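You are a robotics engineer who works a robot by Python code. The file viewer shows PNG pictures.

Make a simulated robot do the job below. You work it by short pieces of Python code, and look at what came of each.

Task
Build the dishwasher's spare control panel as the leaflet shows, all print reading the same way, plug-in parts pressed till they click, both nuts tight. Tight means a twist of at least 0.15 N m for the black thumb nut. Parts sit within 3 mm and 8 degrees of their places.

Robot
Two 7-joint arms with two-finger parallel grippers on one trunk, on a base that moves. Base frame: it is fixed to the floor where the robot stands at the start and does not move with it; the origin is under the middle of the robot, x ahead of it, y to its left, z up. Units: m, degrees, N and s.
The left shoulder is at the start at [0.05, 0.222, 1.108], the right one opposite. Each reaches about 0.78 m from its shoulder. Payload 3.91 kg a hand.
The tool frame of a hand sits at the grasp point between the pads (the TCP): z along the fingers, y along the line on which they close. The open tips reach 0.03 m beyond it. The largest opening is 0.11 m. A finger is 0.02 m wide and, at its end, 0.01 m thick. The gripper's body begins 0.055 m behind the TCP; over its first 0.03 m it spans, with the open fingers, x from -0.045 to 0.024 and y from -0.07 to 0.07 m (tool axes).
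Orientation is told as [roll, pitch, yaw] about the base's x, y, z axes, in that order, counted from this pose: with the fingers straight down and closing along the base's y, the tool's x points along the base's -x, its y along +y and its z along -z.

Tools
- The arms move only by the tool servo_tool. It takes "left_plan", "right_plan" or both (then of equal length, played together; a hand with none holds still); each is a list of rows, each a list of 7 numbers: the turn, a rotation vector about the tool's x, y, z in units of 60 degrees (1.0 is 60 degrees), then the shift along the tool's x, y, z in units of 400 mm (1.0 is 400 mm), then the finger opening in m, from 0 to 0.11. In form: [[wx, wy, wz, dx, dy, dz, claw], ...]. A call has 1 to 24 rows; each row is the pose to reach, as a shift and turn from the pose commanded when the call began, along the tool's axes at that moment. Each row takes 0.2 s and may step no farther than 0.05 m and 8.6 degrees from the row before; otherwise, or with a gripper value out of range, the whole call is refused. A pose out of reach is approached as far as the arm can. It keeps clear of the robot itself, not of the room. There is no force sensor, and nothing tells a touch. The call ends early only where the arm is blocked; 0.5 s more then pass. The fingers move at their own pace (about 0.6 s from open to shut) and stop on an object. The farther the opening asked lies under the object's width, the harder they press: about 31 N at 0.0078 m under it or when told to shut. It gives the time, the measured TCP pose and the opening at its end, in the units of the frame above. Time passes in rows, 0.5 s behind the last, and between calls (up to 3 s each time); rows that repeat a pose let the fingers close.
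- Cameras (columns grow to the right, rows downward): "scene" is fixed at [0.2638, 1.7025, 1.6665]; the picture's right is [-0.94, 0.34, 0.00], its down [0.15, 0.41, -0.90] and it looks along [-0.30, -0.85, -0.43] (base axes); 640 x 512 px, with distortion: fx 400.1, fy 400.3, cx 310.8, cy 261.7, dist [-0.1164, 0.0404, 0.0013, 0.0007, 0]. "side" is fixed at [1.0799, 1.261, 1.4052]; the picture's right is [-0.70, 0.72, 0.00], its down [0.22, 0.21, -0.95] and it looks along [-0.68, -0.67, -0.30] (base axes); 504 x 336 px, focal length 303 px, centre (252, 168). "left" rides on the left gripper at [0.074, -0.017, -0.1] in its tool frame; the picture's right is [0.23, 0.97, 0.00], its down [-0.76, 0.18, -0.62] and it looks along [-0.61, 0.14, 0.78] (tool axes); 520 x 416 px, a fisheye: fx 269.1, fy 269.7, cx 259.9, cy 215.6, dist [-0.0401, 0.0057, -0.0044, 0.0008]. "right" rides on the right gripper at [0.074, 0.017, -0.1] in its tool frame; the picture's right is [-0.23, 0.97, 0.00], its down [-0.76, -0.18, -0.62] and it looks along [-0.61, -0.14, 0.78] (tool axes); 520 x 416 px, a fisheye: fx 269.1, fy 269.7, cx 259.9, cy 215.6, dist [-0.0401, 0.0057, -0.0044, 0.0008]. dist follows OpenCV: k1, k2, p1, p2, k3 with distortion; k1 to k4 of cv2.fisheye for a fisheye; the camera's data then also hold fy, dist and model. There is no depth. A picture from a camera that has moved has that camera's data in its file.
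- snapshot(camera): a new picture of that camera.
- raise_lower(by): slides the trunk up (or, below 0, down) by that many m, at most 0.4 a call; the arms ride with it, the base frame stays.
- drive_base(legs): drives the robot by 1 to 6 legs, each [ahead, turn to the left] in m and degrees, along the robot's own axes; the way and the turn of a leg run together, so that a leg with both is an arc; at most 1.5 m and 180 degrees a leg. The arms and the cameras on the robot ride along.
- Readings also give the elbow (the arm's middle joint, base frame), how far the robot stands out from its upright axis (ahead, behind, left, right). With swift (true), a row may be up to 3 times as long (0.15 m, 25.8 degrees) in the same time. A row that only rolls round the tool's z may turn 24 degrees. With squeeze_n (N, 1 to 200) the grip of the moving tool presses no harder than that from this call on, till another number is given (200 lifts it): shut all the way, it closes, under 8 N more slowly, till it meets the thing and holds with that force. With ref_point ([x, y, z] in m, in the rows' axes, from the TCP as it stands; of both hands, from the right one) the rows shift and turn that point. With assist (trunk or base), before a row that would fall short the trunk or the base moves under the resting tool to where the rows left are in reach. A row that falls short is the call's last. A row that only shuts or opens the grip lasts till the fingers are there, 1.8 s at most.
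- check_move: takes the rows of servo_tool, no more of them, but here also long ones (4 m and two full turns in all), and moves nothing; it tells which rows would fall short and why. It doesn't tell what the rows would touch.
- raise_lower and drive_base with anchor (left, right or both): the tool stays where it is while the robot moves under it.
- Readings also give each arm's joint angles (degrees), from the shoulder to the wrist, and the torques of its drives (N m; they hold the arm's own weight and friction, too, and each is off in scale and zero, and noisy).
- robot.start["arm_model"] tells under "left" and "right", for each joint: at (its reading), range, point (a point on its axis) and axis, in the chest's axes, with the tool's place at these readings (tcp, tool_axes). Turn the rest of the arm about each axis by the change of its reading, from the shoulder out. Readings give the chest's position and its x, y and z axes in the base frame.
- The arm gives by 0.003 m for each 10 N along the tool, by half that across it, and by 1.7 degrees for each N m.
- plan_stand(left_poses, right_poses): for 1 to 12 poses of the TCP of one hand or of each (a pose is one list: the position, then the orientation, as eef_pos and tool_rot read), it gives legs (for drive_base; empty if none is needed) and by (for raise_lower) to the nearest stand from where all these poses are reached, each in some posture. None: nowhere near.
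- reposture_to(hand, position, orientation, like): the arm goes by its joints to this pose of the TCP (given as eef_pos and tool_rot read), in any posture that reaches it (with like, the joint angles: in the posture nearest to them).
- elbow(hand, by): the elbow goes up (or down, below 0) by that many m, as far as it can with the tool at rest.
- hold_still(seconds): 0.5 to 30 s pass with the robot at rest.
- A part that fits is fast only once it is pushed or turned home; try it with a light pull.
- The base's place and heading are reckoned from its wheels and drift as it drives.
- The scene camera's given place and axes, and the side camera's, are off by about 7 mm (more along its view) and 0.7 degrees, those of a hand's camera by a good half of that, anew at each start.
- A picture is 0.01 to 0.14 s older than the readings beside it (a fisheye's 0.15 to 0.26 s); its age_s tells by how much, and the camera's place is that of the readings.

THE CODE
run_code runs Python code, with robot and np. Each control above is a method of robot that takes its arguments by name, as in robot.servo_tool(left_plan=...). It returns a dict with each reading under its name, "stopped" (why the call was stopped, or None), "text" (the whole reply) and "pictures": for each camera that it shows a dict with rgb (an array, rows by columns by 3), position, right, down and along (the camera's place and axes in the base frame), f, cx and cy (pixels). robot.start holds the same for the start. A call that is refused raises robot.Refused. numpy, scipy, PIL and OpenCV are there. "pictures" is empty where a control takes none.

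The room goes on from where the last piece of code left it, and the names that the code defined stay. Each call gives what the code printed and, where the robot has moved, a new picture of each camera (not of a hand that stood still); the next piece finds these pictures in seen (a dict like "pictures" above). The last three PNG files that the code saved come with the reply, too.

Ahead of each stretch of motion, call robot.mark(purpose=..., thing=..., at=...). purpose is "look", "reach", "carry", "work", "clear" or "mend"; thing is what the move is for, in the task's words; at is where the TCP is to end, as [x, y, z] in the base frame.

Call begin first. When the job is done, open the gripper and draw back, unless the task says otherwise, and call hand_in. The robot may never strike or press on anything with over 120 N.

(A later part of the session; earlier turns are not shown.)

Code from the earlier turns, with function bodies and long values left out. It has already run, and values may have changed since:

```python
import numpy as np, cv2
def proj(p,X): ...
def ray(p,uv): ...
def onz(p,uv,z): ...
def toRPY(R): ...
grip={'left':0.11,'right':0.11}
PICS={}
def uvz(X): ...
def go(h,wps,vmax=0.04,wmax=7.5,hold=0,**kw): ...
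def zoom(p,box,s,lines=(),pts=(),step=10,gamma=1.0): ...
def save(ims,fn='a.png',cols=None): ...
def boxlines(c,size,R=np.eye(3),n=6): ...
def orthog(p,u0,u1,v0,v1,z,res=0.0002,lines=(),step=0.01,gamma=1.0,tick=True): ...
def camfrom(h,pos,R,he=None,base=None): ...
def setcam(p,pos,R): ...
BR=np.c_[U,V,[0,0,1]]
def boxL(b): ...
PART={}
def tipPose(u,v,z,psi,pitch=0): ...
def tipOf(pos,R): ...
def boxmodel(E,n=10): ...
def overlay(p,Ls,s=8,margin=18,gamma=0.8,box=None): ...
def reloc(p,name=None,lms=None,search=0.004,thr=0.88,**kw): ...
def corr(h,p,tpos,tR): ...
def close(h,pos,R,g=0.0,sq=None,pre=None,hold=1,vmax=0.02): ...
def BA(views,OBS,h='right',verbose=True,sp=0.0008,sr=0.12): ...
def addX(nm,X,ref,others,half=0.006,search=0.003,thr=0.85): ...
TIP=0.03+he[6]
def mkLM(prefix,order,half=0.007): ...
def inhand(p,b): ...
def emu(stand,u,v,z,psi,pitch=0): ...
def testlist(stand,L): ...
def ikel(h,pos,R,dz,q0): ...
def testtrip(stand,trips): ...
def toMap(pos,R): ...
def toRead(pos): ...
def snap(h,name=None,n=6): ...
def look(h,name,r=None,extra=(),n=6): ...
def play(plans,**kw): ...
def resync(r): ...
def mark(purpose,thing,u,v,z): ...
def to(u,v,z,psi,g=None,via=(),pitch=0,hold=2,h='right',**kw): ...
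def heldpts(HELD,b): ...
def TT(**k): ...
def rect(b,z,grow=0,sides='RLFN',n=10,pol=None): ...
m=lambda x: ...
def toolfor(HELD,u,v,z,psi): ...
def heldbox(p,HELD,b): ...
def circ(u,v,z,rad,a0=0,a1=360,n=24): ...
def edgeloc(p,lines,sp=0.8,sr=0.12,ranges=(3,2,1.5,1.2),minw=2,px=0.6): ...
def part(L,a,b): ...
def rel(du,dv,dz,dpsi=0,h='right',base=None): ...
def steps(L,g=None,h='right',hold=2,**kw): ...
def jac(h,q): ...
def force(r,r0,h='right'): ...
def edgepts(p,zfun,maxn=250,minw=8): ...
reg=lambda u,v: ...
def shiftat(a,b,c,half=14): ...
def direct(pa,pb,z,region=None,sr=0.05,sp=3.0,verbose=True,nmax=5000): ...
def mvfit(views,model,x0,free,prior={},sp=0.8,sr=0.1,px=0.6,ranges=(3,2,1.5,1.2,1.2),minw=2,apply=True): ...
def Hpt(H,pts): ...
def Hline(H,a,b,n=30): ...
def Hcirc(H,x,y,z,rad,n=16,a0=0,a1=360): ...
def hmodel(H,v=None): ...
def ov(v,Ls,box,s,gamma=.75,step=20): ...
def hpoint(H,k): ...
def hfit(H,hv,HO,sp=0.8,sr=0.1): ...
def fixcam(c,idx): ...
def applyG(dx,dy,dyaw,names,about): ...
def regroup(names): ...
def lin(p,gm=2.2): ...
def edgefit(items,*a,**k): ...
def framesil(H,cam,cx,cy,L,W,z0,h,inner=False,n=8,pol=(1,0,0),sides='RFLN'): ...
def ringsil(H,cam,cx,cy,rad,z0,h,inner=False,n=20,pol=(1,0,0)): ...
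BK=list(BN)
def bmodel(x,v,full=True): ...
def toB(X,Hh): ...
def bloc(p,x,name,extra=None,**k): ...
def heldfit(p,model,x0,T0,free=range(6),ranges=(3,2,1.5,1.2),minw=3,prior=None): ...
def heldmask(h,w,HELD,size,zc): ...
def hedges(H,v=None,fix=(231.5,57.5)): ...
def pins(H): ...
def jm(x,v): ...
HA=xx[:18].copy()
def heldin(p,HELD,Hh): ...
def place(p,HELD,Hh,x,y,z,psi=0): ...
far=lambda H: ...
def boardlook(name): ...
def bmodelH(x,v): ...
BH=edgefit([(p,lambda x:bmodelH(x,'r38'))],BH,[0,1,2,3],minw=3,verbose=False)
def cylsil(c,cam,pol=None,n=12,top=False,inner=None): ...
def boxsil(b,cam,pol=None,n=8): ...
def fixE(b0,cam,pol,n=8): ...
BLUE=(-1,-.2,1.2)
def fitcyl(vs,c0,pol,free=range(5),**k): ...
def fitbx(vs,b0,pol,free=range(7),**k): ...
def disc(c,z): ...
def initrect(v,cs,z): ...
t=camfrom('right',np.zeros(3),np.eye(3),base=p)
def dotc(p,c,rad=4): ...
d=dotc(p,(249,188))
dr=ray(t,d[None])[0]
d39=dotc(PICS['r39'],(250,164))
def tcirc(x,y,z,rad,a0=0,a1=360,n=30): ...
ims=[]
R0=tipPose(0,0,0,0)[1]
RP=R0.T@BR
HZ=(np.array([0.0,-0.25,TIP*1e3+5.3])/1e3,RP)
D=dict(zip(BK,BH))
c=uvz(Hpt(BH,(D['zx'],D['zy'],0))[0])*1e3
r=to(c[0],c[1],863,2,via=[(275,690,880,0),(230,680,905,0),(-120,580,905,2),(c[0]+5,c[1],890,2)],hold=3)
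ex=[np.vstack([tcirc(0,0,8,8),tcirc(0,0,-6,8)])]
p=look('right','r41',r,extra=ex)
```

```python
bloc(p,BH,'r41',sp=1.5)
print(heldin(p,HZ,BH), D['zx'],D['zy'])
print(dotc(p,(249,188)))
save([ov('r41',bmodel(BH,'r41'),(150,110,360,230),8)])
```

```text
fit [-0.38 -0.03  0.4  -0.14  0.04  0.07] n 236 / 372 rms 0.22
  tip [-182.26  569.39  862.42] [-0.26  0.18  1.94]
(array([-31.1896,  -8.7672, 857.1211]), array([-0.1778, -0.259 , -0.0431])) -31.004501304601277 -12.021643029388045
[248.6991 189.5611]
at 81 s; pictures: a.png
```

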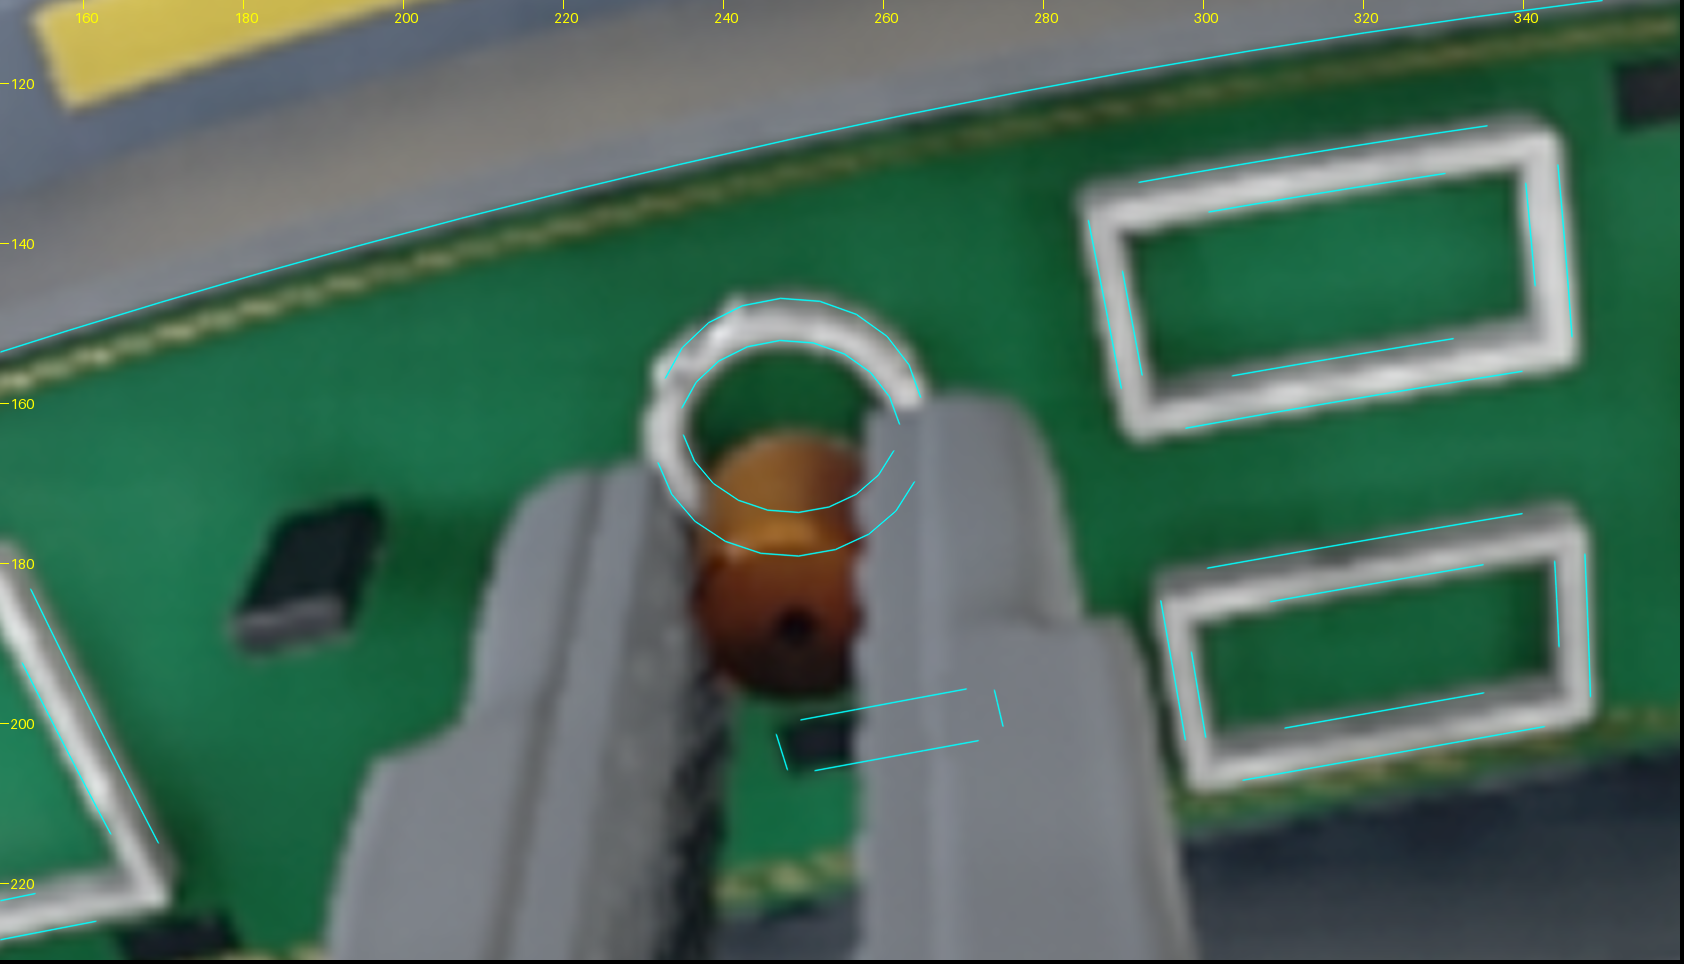

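```python
pos,R=place(p,HZ,BH,D['zx'],D['zy'],851.8)
r=go('right',[(pos,R,0.0)],vmax=0.005,hold=2); rfree=r
p=look('right','r42',r,extra=ex); bloc(p,BH,'r42',sp=1.5); print(heldin(p,HZ,BH))
save([ov('r42',bmodel(BH,'r42'),(190,120,330,220),8)])
```

```text
right t 81.6 err uvz [ 0.4  2.2 -0.1] w 0.0122 q [78.9, 4.7, -82.3, 78.5, 77.8, -93.9, 89.2] tq [14.15, -0.61, 5.03, 0.93, -0.09, 0.13, 0.06]
r42 read tip [-181.02  565.22  857.37] [0.32 0.16 1.93] cmd tip [-181.36  562.87  857.68] w 0.0122
fit [-0.76 -0.38  0.35 -0.33  0.08  0.08] n 218 / 372 rms 0.27
  tip [-180.25  564.66  857.72] [-0.01  0.14  2.01]
(array([-29.365 , -13.5606, 852.4152]), array([-0.1359, -0.0149,  0.033 ]))
at 82 s; pictures: scene, right, side, a.png
```

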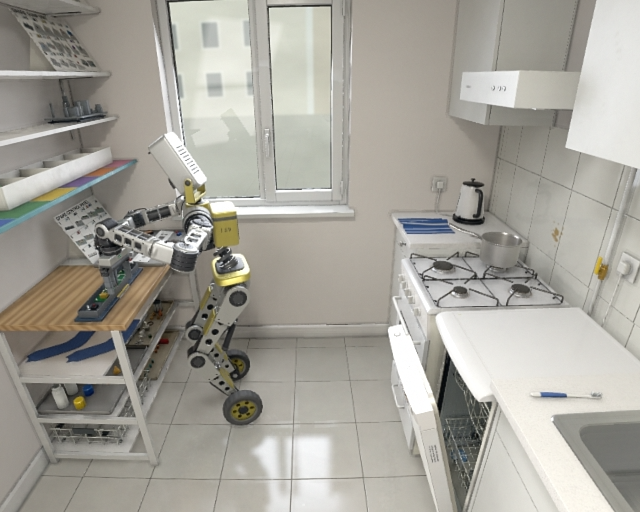

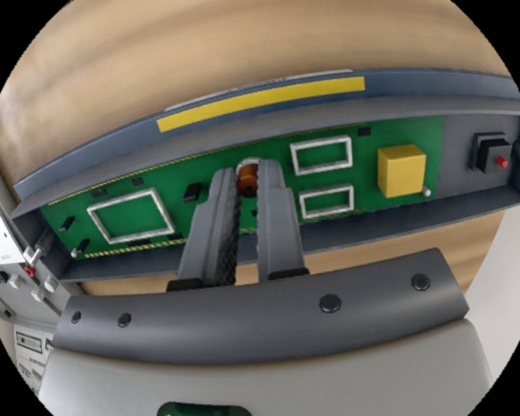

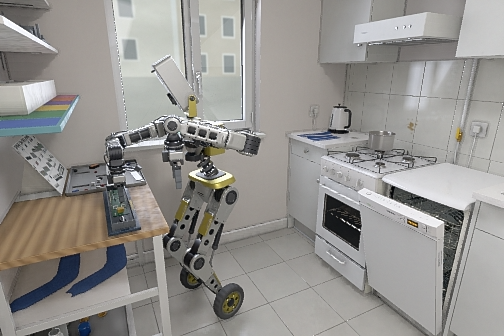

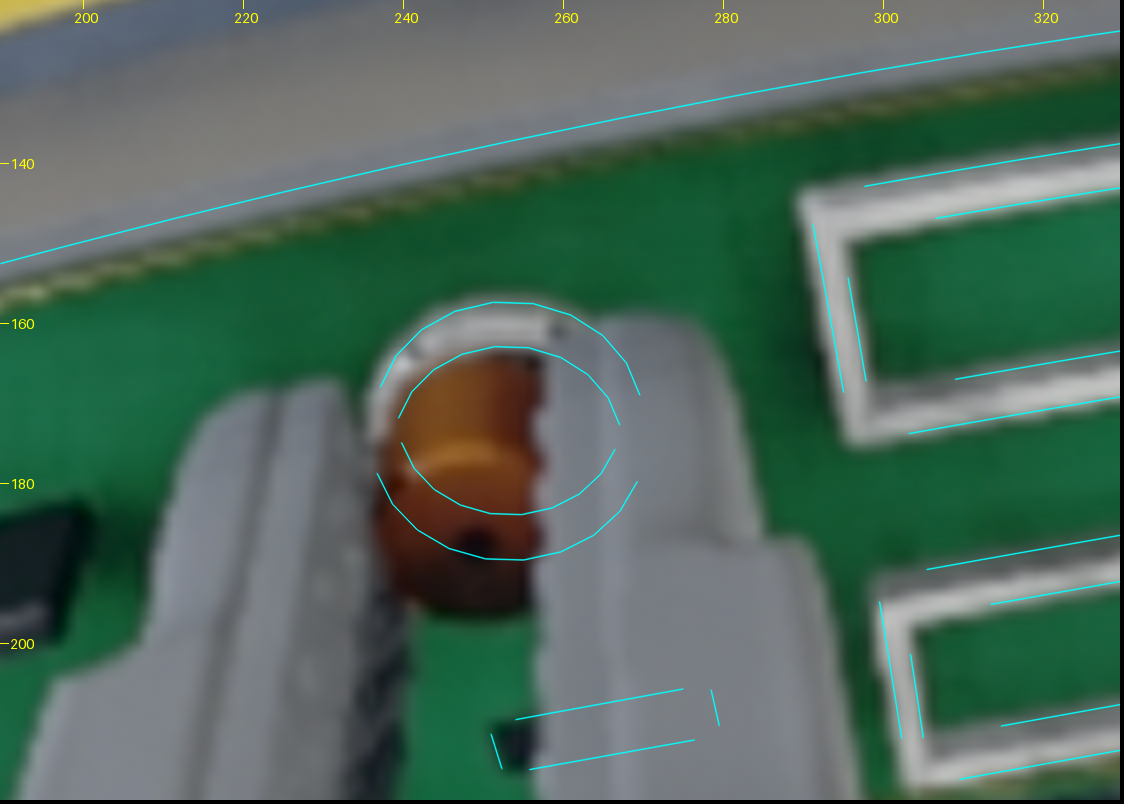

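```python
pos,R=place(p,HZ,BH,D['zx'],D['zy'],851.0)
r=go('right',[(pos,R,0.0)],vmax=0.005,hold=2)
p=look('right','r43',r,extra=ex); bloc(p,BH,'r43',sp=1.5); print(heldin(p,HZ,BH),force(r,rfree))
save([ov('r43',bmodel(BH,'r43'),(190,120,330,220),8)])
```

```text
right t 82.2 err uvz [2.2 1.2 0.7] w 0.0122 q [78.9, 4.3, -82.6, 78.1, 77.3, -93.7, 89.2] tq [14.46, -0.91, 5.03, 0.44, -0.06, 0.15, -0.08]
r43 read tip [-181.92  565.27  856.29] [ 0.31 -0.46  1.95] cmd tip [-183.05  564.34  856.27] w 0.0122
fit [ 0.54  0.19 -0.11 -0.14  0.03  0.01] n 202 / 372 rms 0.24
  tip [-182.22  565.71  856.18] [ 0.17 -0.47  1.96]
(array([-31.3142, -12.3795, 850.881 ]), array([ 0.4749,  0.1701, -0.0201])) [-0.2  0.1  0.3]
at 82 s; pictures: scene, side, a.png
```

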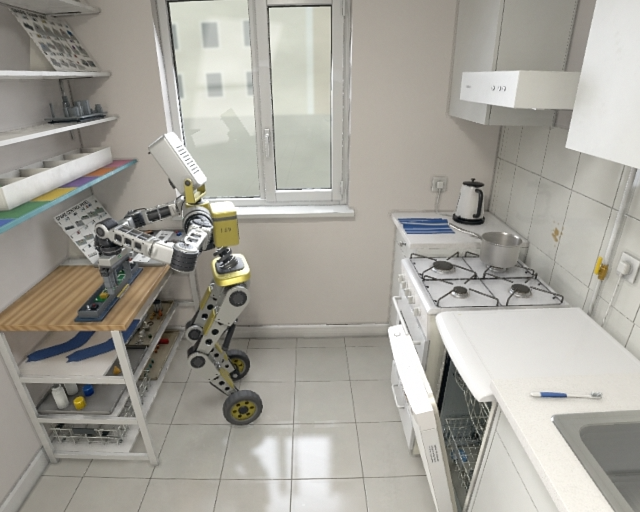

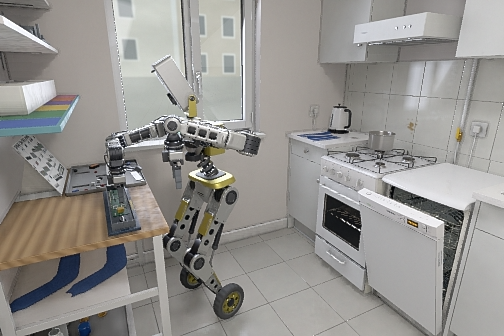

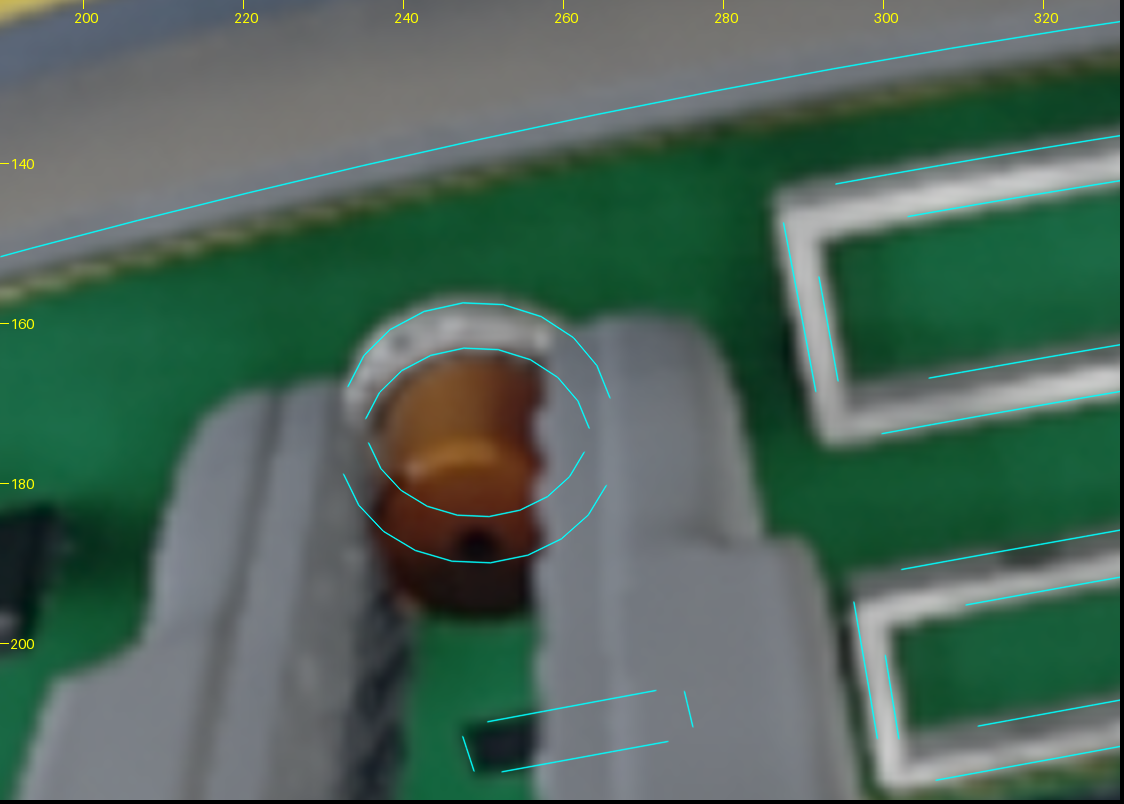

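```python
mark('work','buzzer',c[0],c[1],852)
r=steps([(0.1,0.1,-1.5),(0.1,0.1,-3),(0.1,0.1,-5),(0.1,0.1,-7)],hold=2)
p=look('right','r44',r,extra=ex); bloc(p,BH,'r44',sp=1.5); print(heldin(p,HZ,BH),force(r,rfree))
save([ov('r44',bmodel(BH,'r44'),(190,120,330,220),8)])
```

```text
right t 83.5 err uvz [0.5 0.2 2.3] w 0.0122 q [78.5, 4.3, -82.8, 77.9, 76.9, -93.4, 89.1] tq [12.57, -1.79, 3.82, 0.51, 0.14, 0.25, 0.01]
r44 read tip [-182.39  565.62  851.37] [ 0.18 -0.5   1.84] cmd tip [-182.95  564.44  849.27] w 0.0122
fit [ 0.42 -0.64  0.86 -0.09 -0.    0.16] n 226 / 372 rms 0.26
  tip [-181.89  566.25  852.24] [ 0.1  -0.53  2.  ]
(array([-30.9666, -11.8538, 846.9367]), array([0.5281, 0.095 , 0.0214])) [-1.  -1.3 -3.9]
at 84 s; pictures: scene, right, side, a.png
```

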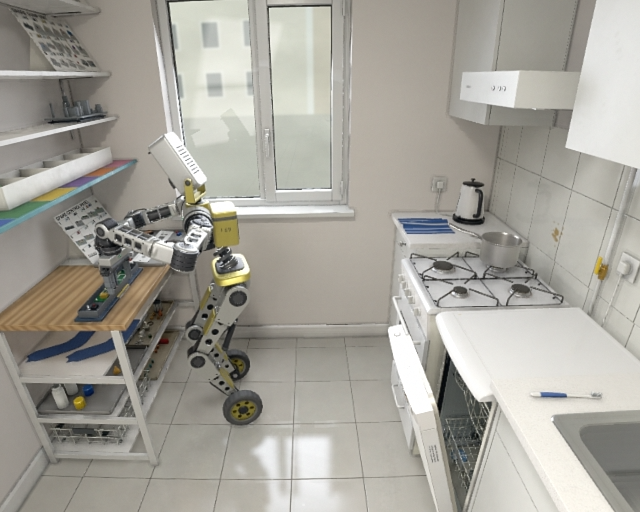

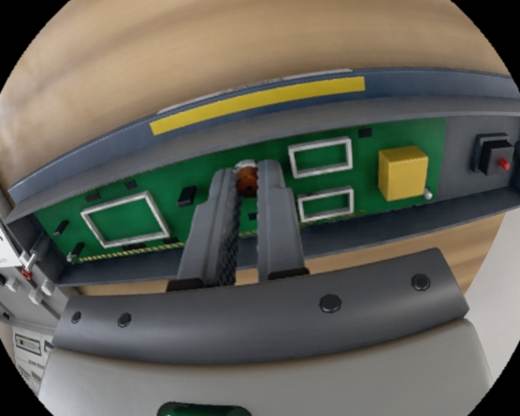

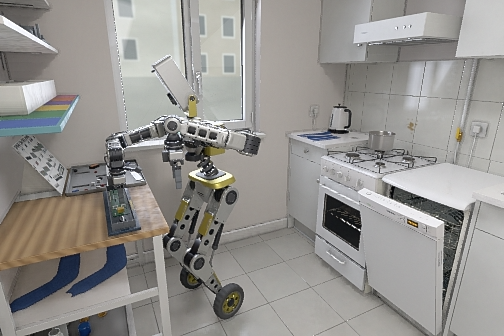

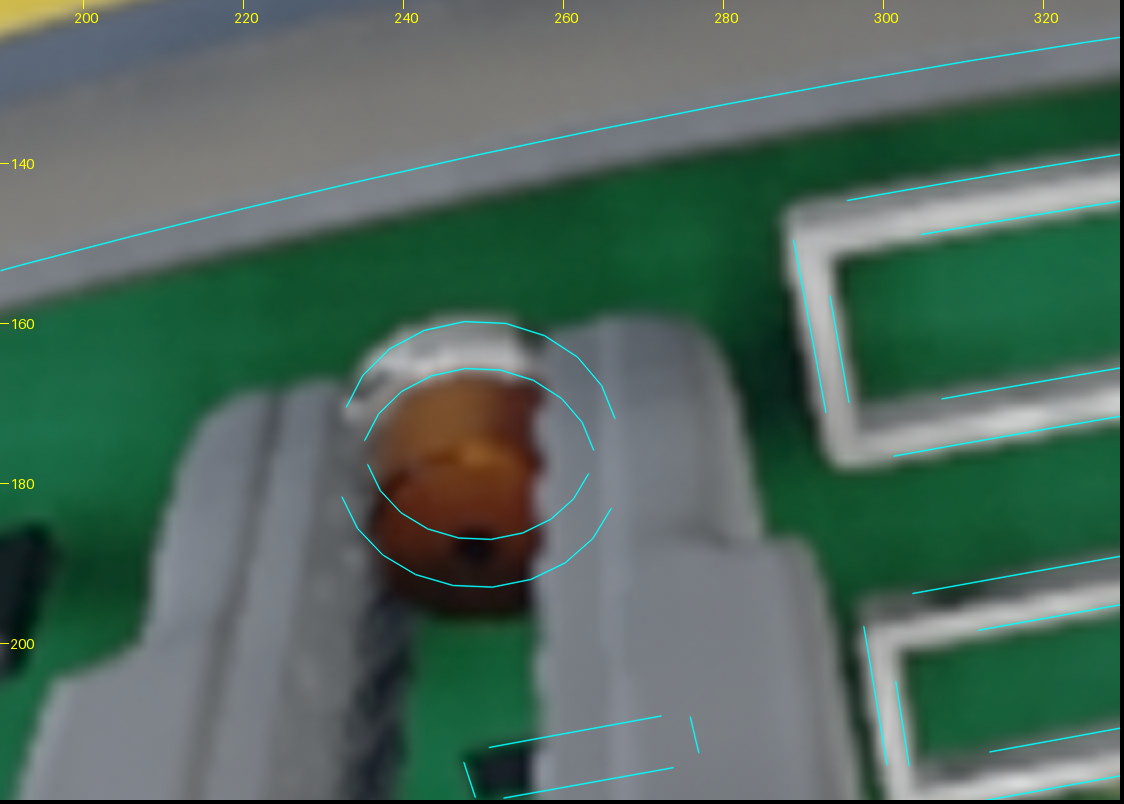

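```python
r=steps([(0,0,-2.5),(0,0,-5),(0,0,-7.5)],hold=2)
p=look('right','r45',r,extra=ex); setcam(p,*PICS['r44']['pose']); bloc(p,BH,'r45',sp=1.5); print(heldin(p,HZ,BH),force(r,rfree))
save([ov('r45',bmodel(BH,'r45'),(190,120,330,220),8)])
```

```text
right t 84.6 err uvz [0.5 0.1 9.6] w 0.0128 q [78.3, 4.3, -82.8, 78.0, 76.6, -93.2, 89.2] tq [7.04, -1.49, 0.82, 0.21, 0.35, 0.74, 0.01]
r45 read tip [-182.19  565.12  851.82] [ 0.38 -0.7   1.9 ] cmd tip [-182.95  564.44  841.77] w 0.0128
fit [ 0.95 -0.68  0.29 -0.14  0.01  0.13] n 226 / 372 rms 0.26
  tip [-181.81  566.27  852.11] [ 0.24 -0.73  2.04]
(array([-30.8939, -11.8129, 846.809 ]), array([0.7339, 0.2445, 0.0578])) [ -3.3  -1.9 -17. ]
at 85 s; pictures: scene, side, a.png
```

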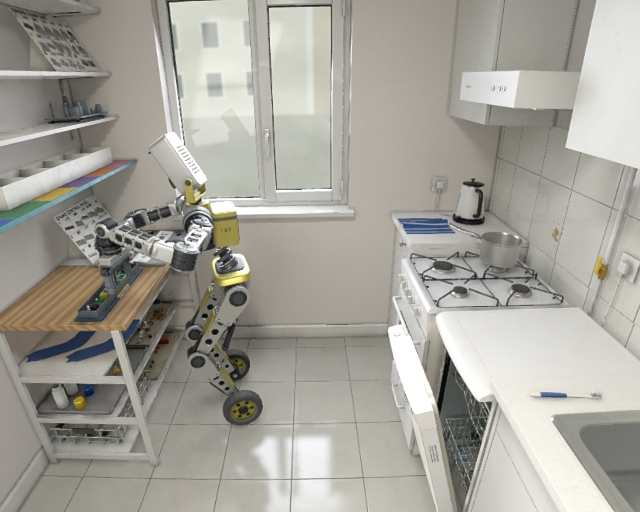

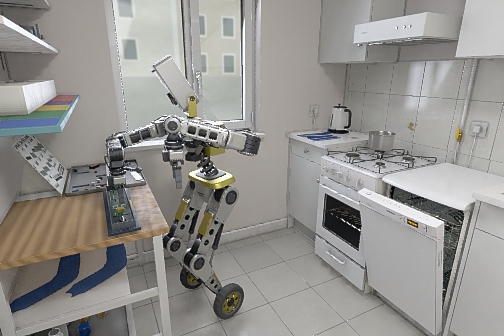

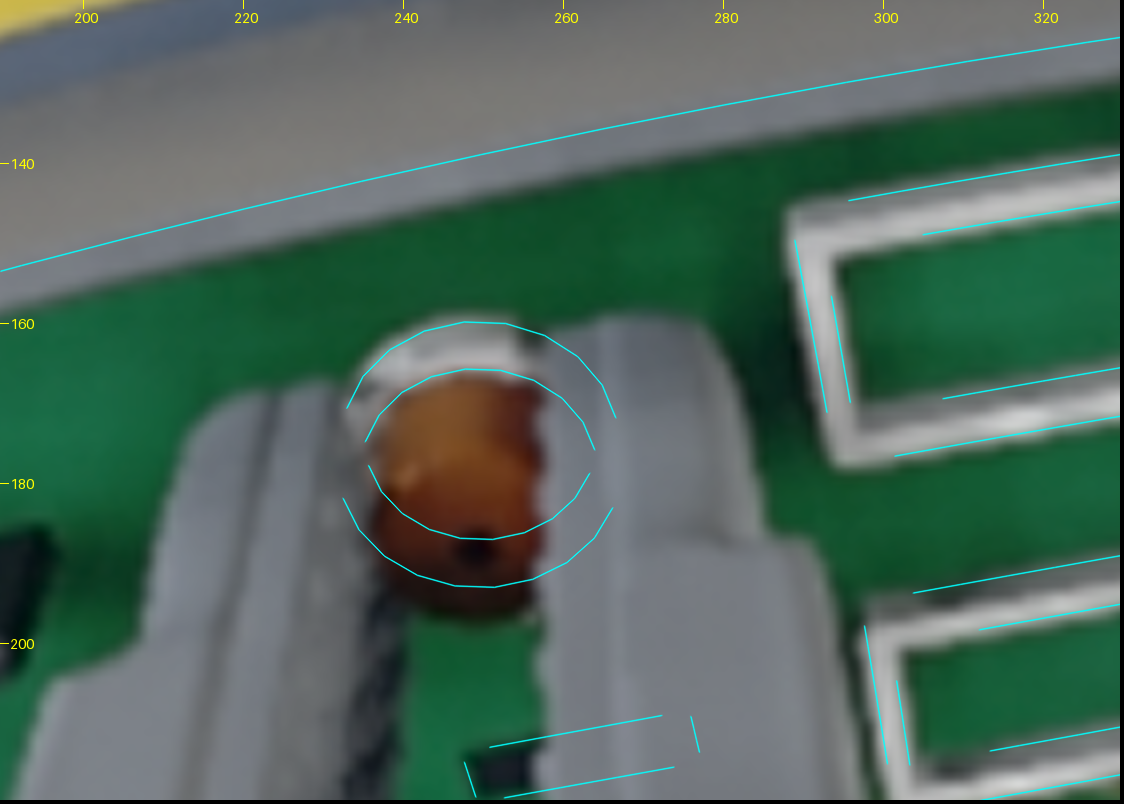

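```python
r=steps([(0,0,5),(0,0,9.5)],hold=0)
r=steps([(0,0,0),(0,0,0),(0,0,1.5),(0,0,3),(0,0,4.5)],hold=2,squeeze_n=2.5)
p=look('right','r46',r,extra=ex); bloc(p,BH,'r46',sp=1.5); print(heldin(p,HZ,BH),force(r,rfree))
save([zoom('r45',(210,140,290,210),8),zoom('r46',(210,140,290,210),8)])
```

```text
right t 85.3 err uvz [0.5 0.1 0.1] w 0.0128 q [78.4, 4.2, -82.7, 77.9, 76.8, -93.6, 89.2] tq [14.29, -2.4, 5.34, 1.37, 0.38, 0.33, 0.0]
right t 86.8 err uvz [ 0.3  1.3 -3.3] w 0.0137 q [78.6, 4.2, -82.4, 77.7, 77.1, -94.0, 89.2] tq [14.58, -2.04, 5.56, 1.57, 0.59, 0.0, 0.0]
r46 read tip [-182.38  565.81  853.66] [ 0.01 -0.26  1.75] cmd tip [-182.95  564.44  855.77] w 0.0137
fit [-0.67 -0.5  -0.76 -0.07 -0.01 -0.03] n 215 / 372 rms 0.34
  tip [-181.65  565.37  852.9 ] [-0.06 -0.29  1.73]
(array([-30.7408, -12.7599, 847.5992]), array([ 0.2903, -0.0552, -0.2514])) [ 0.6 -3.4  2.8]
at 87 s; pictures: scene, side, a.png
```

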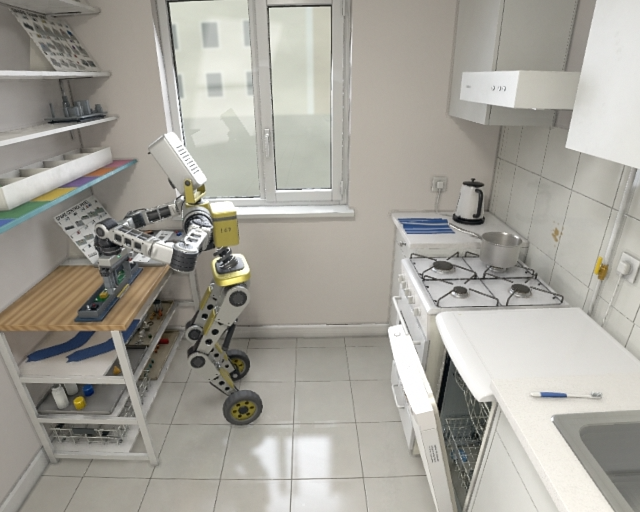

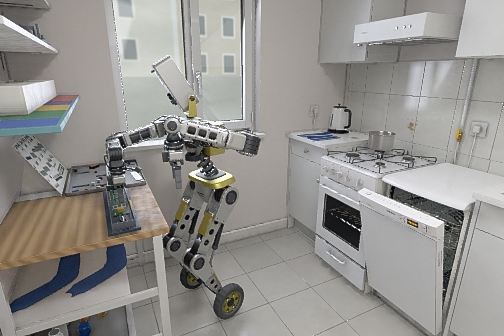

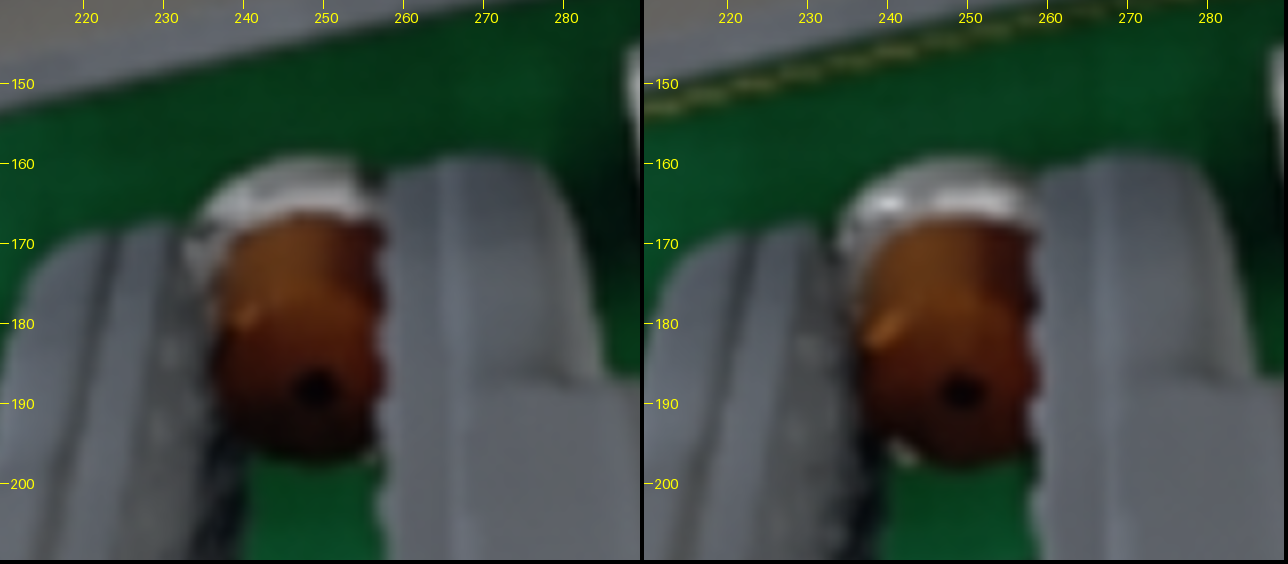

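```python
def hl(H=None):
    L=hedges(HA if H is None else H); return L[:3]+L[6:]
for n in ('r43','r44','r45','r46'):
    q=dict(PICS[n]); print(n,'board-based',tipOf(*q['pose']).round(2),(toRPY(q['pose'][1])+[0,0,20]).round(2))
    setcam(q,*q['read']); edgeloc(q,hl(),sp=1.5)
save([PICS['r45']['rgb'][40:290],PICS['r46']['rgb'][40:290]],cols=1)
```

```text
r43 board-based [-182.22  565.71  856.18] [ 0.17 -0.47  1.96]
fit [ 0.32  0.51  0.26 -0.05  0.08  0.03] n 121 / 136 rms 0.22
  tip [-182.47  565.36  856.56] [ 0.24 -0.4   1.98]
r44 board-based [-181.89  566.25  852.24] [ 0.1  -0.53  2.  ]
fit [-0.21  0.18  0.95 -0.04  0.05  0.02] n 120 / 136 rms 0.18
  tip [-182.46  565.35  852.32] [ 0.13 -0.46  1.86]
r45 board-based [-181.81  566.27  852.11] [ 0.24 -0.73  2.04]
fit [ 0.32  0.09  0.31 -0.09  0.05  0.02] n 120 / 136 rms 0.15
  tip [-182.34  565.39  852.13] [ 0.28 -0.68  1.92]
r46 board-based [-181.65  565.37  852.9 ] [-0.06 -0.29  1.73]
fit [-0.15  0.04  0.58 -0.11  0.08  0.06] n 120 / 136 rms 0.19
  tip [-182.3   565.64  854.25] [-0.12 -0.22  1.82]
at 87 s; pictures: a.png
```

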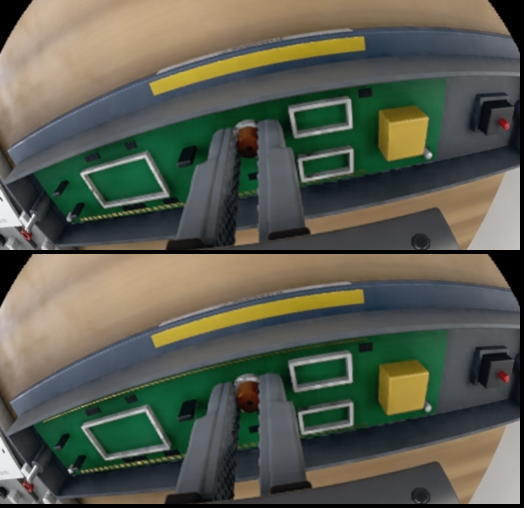

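```python
rb=PART['relayB']; print(rb)
r=steps([(0,0,-3),(0,0,-6.5)],hold=1)
mark('clear','buzzer',c[0],c[1],890)
r=steps([(0,0,1.0)],g=0.021,hold=1,squeeze_n=200)
mark('reach','blue relay',rb[0],rb[1],833)
r=to(rb[0],rb[1],858,rb[3]+90,g=0.021,via=[(c[0]-1,c[1]-1,885,2),(c[0]+25,c[1]+25,905,8),(rb[0]-30,rb[1]-20,900,40),(rb[0],rb[1],880,rb[3]+90)],hold=3)
p=look('right','r47',r)
save([p['rgb'],overlay('r47',boxL(rb),s=6,margin=45)])
```

```text
[ 98.0727 763.8882 826.1147 -45.7934  27.2047  11.9252  14.1705]
right t 87.6 err uvz [1.1 0.3 0.5] w 0.0138 q [78.2, 4.1, -82.6, 77.4, 76.9, -93.7, 88.9] tq [12.56, -1.71, 3.83, 0.41, 0.03, 0.38, -0.01]
right t 88.2 err uvz [ 0.5  0.7 -0.5] w 0.0205 q [78.1, 4.1, -82.6, 77.5, 76.8, -93.6, 89.0] tq [14.47, -1.6, 5.3, 0.72, -0.03, -0.02, 0.02]
right t 91.3 err uvz [0.5 0.6 3.2] w 0.0205 q [79.1, 40.6, -77.9, 69.4, 80.5, -92.0, 2.3] tq [15.59, 1.29, 4.76, 0.45, -0.04, -0.01, 0.05]
r47 read tip [ 98.79 763.92 860.92] [-0.14  0.31 43.93] cmd tip [ 98.07 763.89 858.  ] w 0.0205
at 91 s; pictures: scene, right, side, a.png
```

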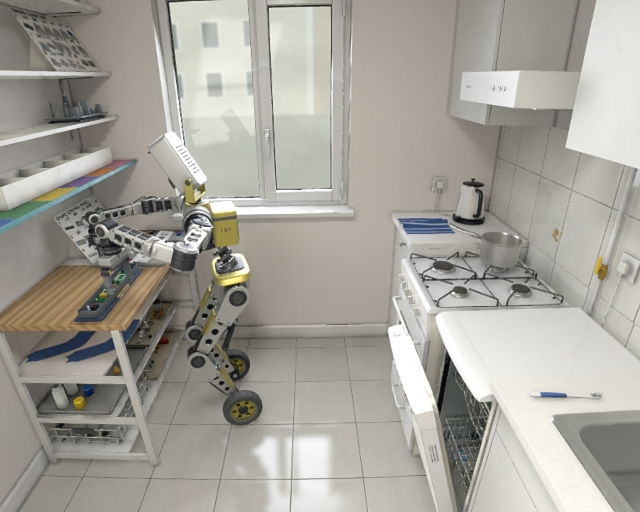

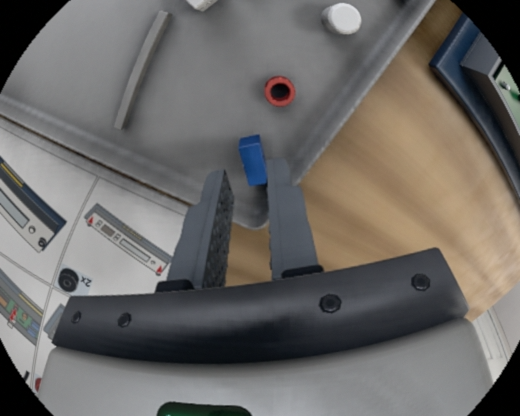

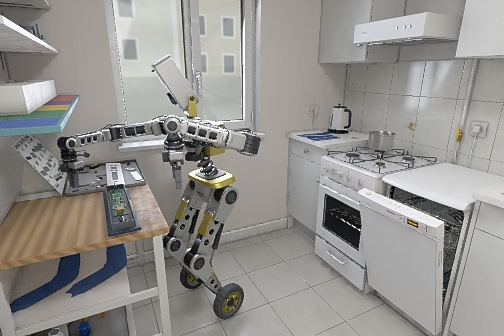

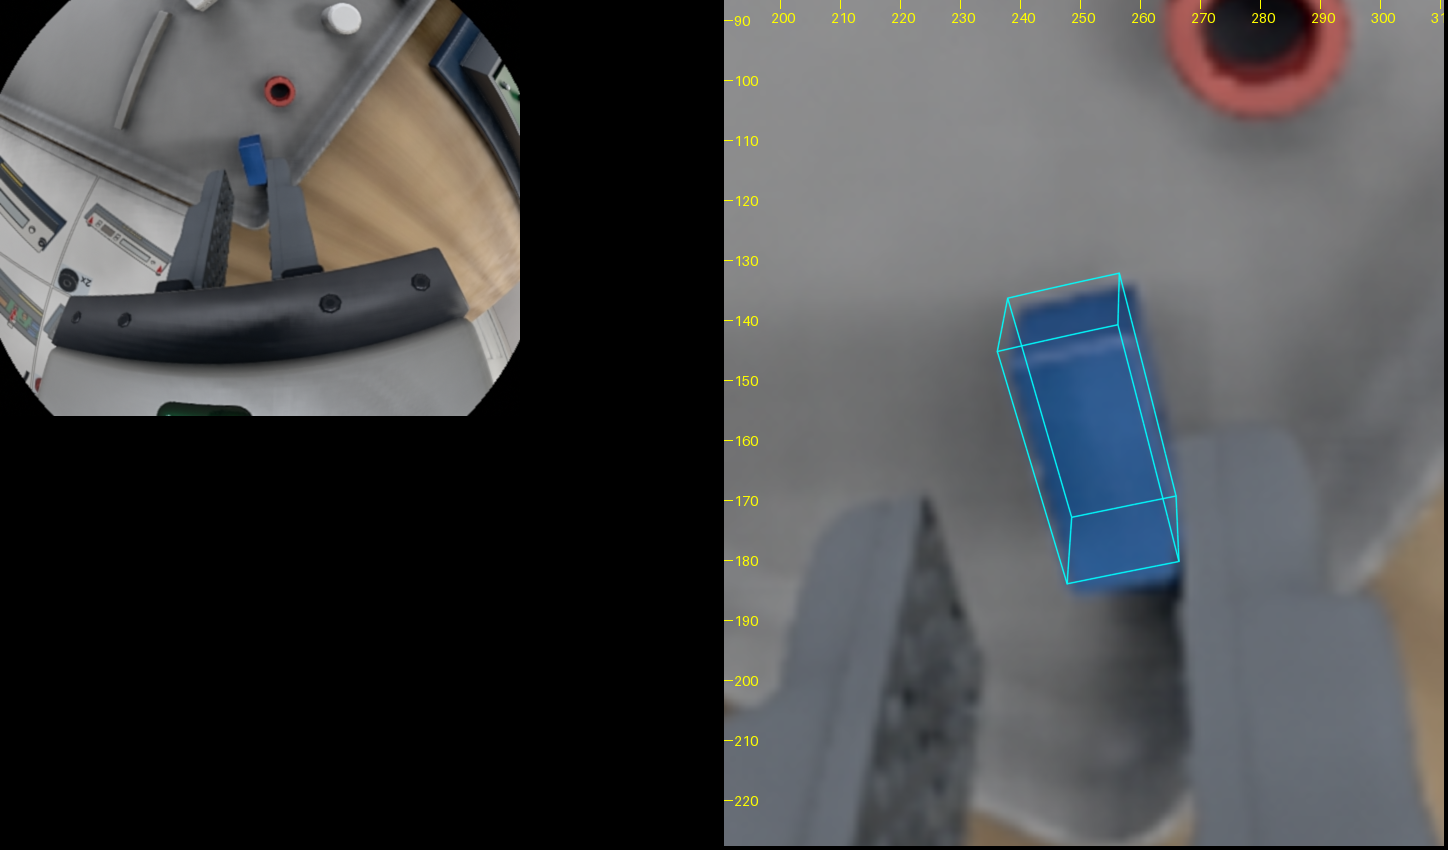

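```python
b=fitbx(['r47'],rb,BLUE,free=[0,1,3],ranges=(4,3,2,1.5)); print(b)
b2=fitbx(['r47'],b,BLUE,free=[0,1,2,3],ranges=(2,1.5)); print(b2)
def footprint(u,v,psi,g,z,th=10):
    out=[]
    for sg in(-1,1):
        P_=np.array([(sg*g/2,-10),(sg*(g/2+th),-10),(sg*(g/2+th),10),(sg*g/2,10),(sg*g/2,-10)],float)
        out.append(Hpt([u,v,psi],np.c_[P_,np.full(5,z)]))
    return out
fp=footprint(b[0],b[1],b[3]+90,19,848)
save([orthog(p,.05,.16,.70,.82,.848,res=.0002,lines=fp,gamma=.8),orthog(p,.05,.16,.70,.82,.826,res=.0002,lines=footprint(b[0],b[1],b[3]+90,19,826),gamma=.8)])
```

```text
fit [ 97.18 764.35 826.11 -46.96  27.2   11.93  14.17] n 35 / 48 rms 0.29
[ 97.1773 764.3493 826.1147 -46.962   27.2047  11.9252  14.1705]
fit [ 97.56 763.3  828.61 -47.03  27.2   11.93  14.17] n 34 / 48 rms 0.24
[ 97.5623 763.3039 828.6068 -47.0311  27.2047  11.9252  14.1705]
at 91 s; pictures: a.png
```

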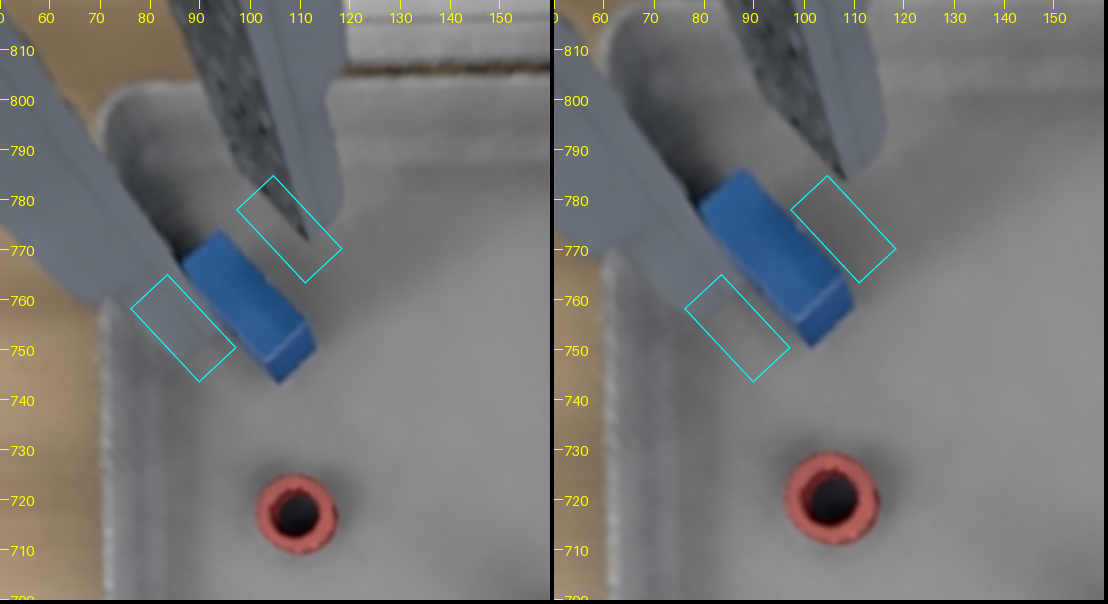

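```python
def xdir(psi): return np.array([np.sin(np.radians(psi)),-np.cos(np.radians(psi))])
ps=b2[3]+90; cu=b2[:2]+3*xdir(ps)
pos,R=corr('right',p,*tipPose(cu[0],cu[1],835.2,ps))
r=close('right',pos,R,g=0.0,pre=0.018,hold=2)
p=look('right','r48',r)
HR0=(np.array([-3,0,TIP*1e3+6.7])/1e3,tipPose(0,0,0,90)[1].T@BR)
def relaymodel(cam): 
    bb=np.array([0,0,0,0,27.3,12,14.2]); return fixE(bb,cam,BLUE)(bb)
t=camfrom('right',np.zeros(3),np.eye(3),base=p)
def heldlines(HELD,size):
    bb=np.array([0,0,0,0,*size]); return [proj(t,L@BR@HELD[1].T+HELD[0]) for L in boxL(bb)]
save([p['rgb'],zoom(p,(205,130,295,220),8,heldlines(HR0,(27.3,12,14.2)),gamma=.7)])
```

```text
right t 93.0 err uvz [-1.1  0.4  0.8] w 0.0119 q [76.9, 41.0, -80.1, 69.7, 80.4, -87.8, 3.2] tq [15.26, 1.24, 4.92, 0.34, -0.03, 0.02, 0.01]
r48 read tip [ 98.14 760.62 832.73] [ 0.04  0.09 43.56] cmd tip [ 98.89 761.08 832.28] w 0.0119
at 93 s; pictures: scene, right, side, a.png
```

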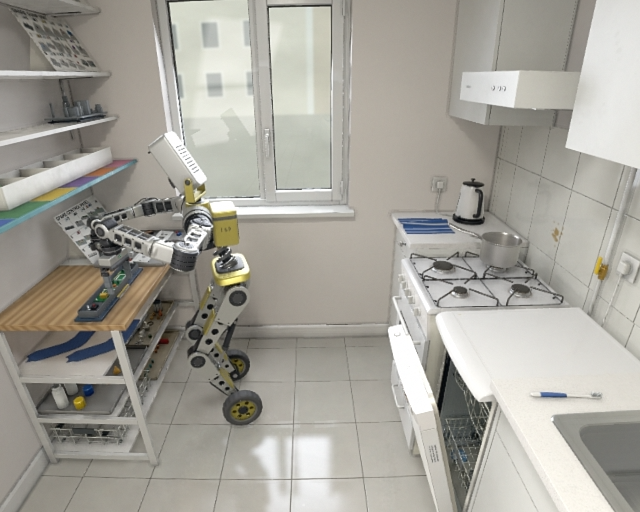

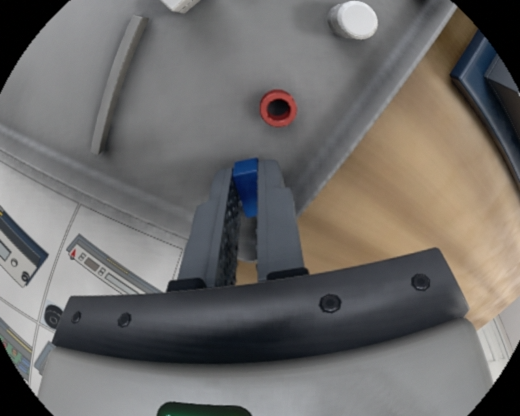

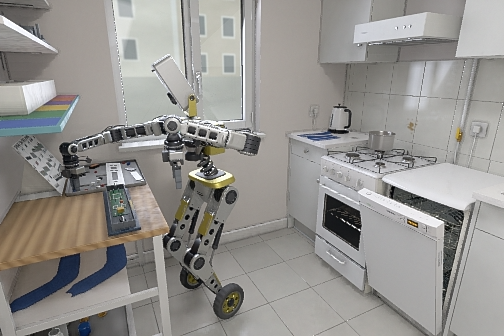

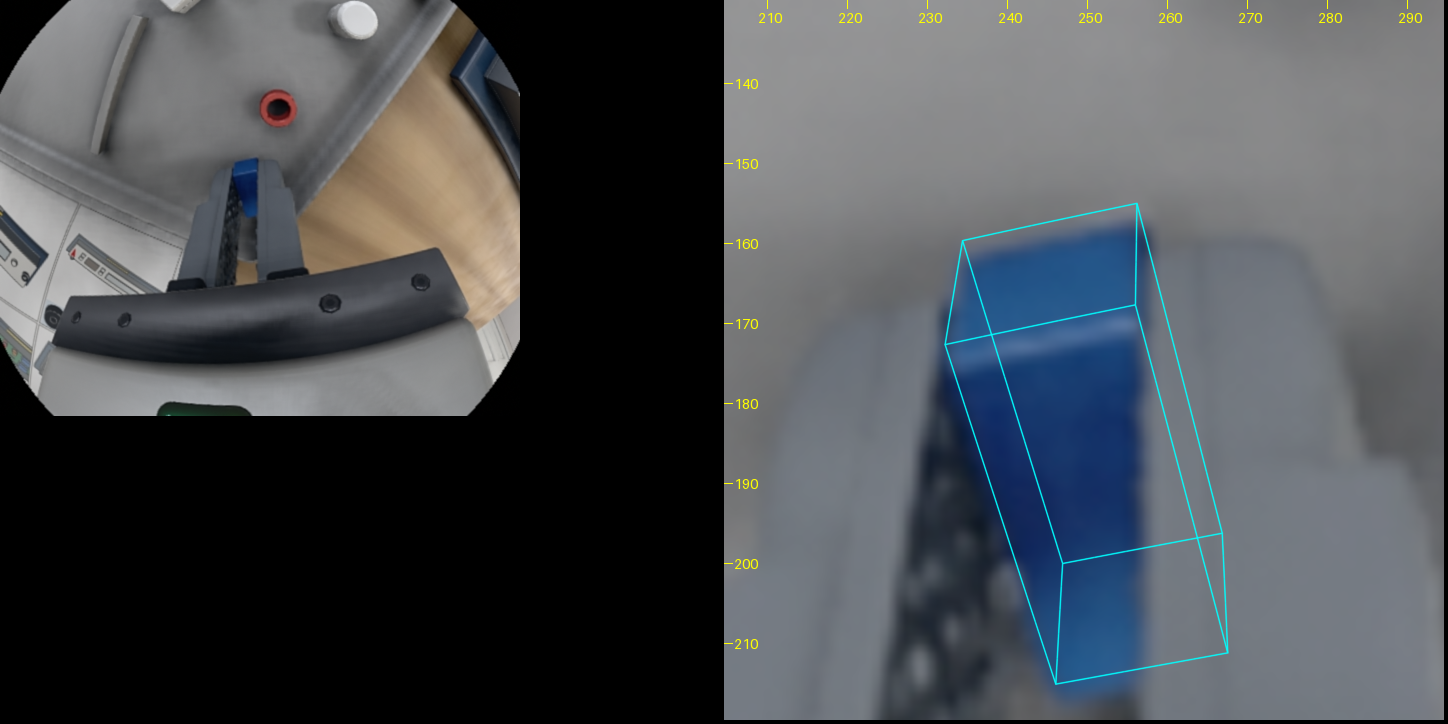

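```python
def heldrel(p,T0,size=(27.3,12,14.2),free=(0,),prior=None,pol=BLUE):
    q=dict(p); q['mask']=np.full((416,520),255,np.uint8)
    t=camfrom('right',np.zeros(3),np.eye(3),base=p)
    # mask only the finger that lies in front (image right)
    w=p['w']; m=q['mask']
    for c_,s_ in (((0,w/2+.005,TIP-.03),(.022,.012,.062)),((0,w/2+.008,TIP-.055),(.022,.018,.072))):
        cv2.fillConvexPoly(m,cv2.convexHull(proj(t,np.vstack(boxlines(c_,s_))).astype(np.int32)),0)
    bb=np.array([0,0,0,0,*size],float)
    return heldfit(q,lambda cam:fixE(bb,cam,pol,n=10)(bb),None,T0,free=free,prior=prior,ranges=(4,3,2,1.5),minw=2)
for fr in ((0,),(0,1),(0,1,2)):
    H_,Ls=heldrel(p,HR0,free=fr); print(fr,(H_[0]*1e3).round(2))
H_,Ls=heldrel(p,HR0,free=(0,1))
save([zoom(p,(205,130,295,220),8,Ls,gamma=.7)])
```

```text
fit [-0.82  0.    0.    0.    0.    0.  ] n 30 / 60 rms 0.27
(0,) [-3.82  0.   34.72]
fit [-0.84  0.24  0.    0.    0.    0.  ] n 32 / 60 rms 0.27
(0, 1) [-3.84 -0.24 34.72]
fit [ 0.11 -0.19  1.97  0.    0.    0.  ] n 32 / 60 rms 0.23
(0, 1, 2) [-2.89  0.19 32.75]
fit [-0.84  0.24  0.    0.    0.    0.  ] n 32 / 60 rms 0.27
at 93 s; pictures: a.png
```

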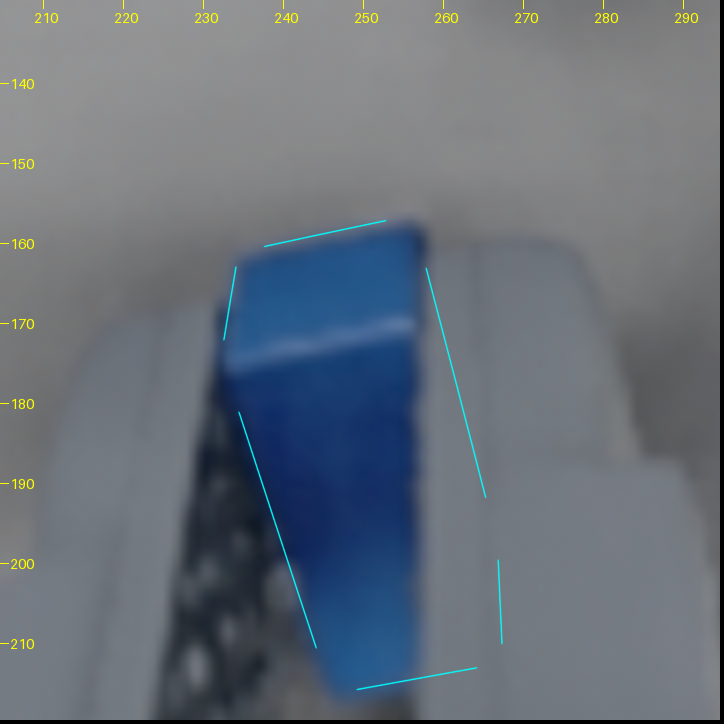

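```python
HR=(np.array([-3.7,-0.1,34.4])/1e3,HR0[1])
def exbox(HELD,size,gr=1.5):
    bb=np.array([0,0,-gr,0,size[0]+2*gr,size[1]+2*gr,size[2]+2*gr],float); return [np.vstack([L@BR@HELD[1].T+HELD[0] for L in boxL(bb)])]
def carry(HELD,x,y,z,via,psi=0,Hh=None,hold=3,**kw):
    Hh=BH if Hh is None else Hh
    c=uvz(Hpt(Hh,(x,y,0))[0])*1e3; pos,R=toolfor(HELD,c[0],c[1],z,Hh[2]+psi)
    wps=[(*tipPose(*w),grip['right']) for w in via]+[(pos+[0,0,.025],R,grip['right']),(pos,R,grip['right'])]
    return go('right',wps,hold=hold,**kw)
c=uvz(Hpt(BH,(D['rx'],D['ry'],0))[0])*1e3; print(c)
mark('carry','blue relay',c[0]+3.7,c[1],853)
r=carry(HR,D['rx'],D['ry'],856,[(99,760,872,43.5),(70,740,903,50),(-170,610,903,88)])
ex=exbox(HR,(28,12.8,14.5))
p=look('right','r49',r,extra=ex); rfree=r
save([p['rgb'],ov('r49',bmodel(BH,'r49'),(150,20,380,260),3.5)])
```

```text
[-222.5457  592.637     0.    ]
right t 96.1 err uvz [-3.6 -0.7  1.5] w 0.0119 q [81.6, -5.0, -83.1, 59.5, 78.8, -92.2, -9.6] tq [15.28, -1.05, 4.5, 0.35, -0.03, -0.01, 0.02]
r49 read tip [-222.25  591.87  863.75] [-0.08 -0.14 91.91] cmd tip [-218.84  592.66  862.38] w 0.0119
at 96 s; pictures: scene, right, side, a.png
```

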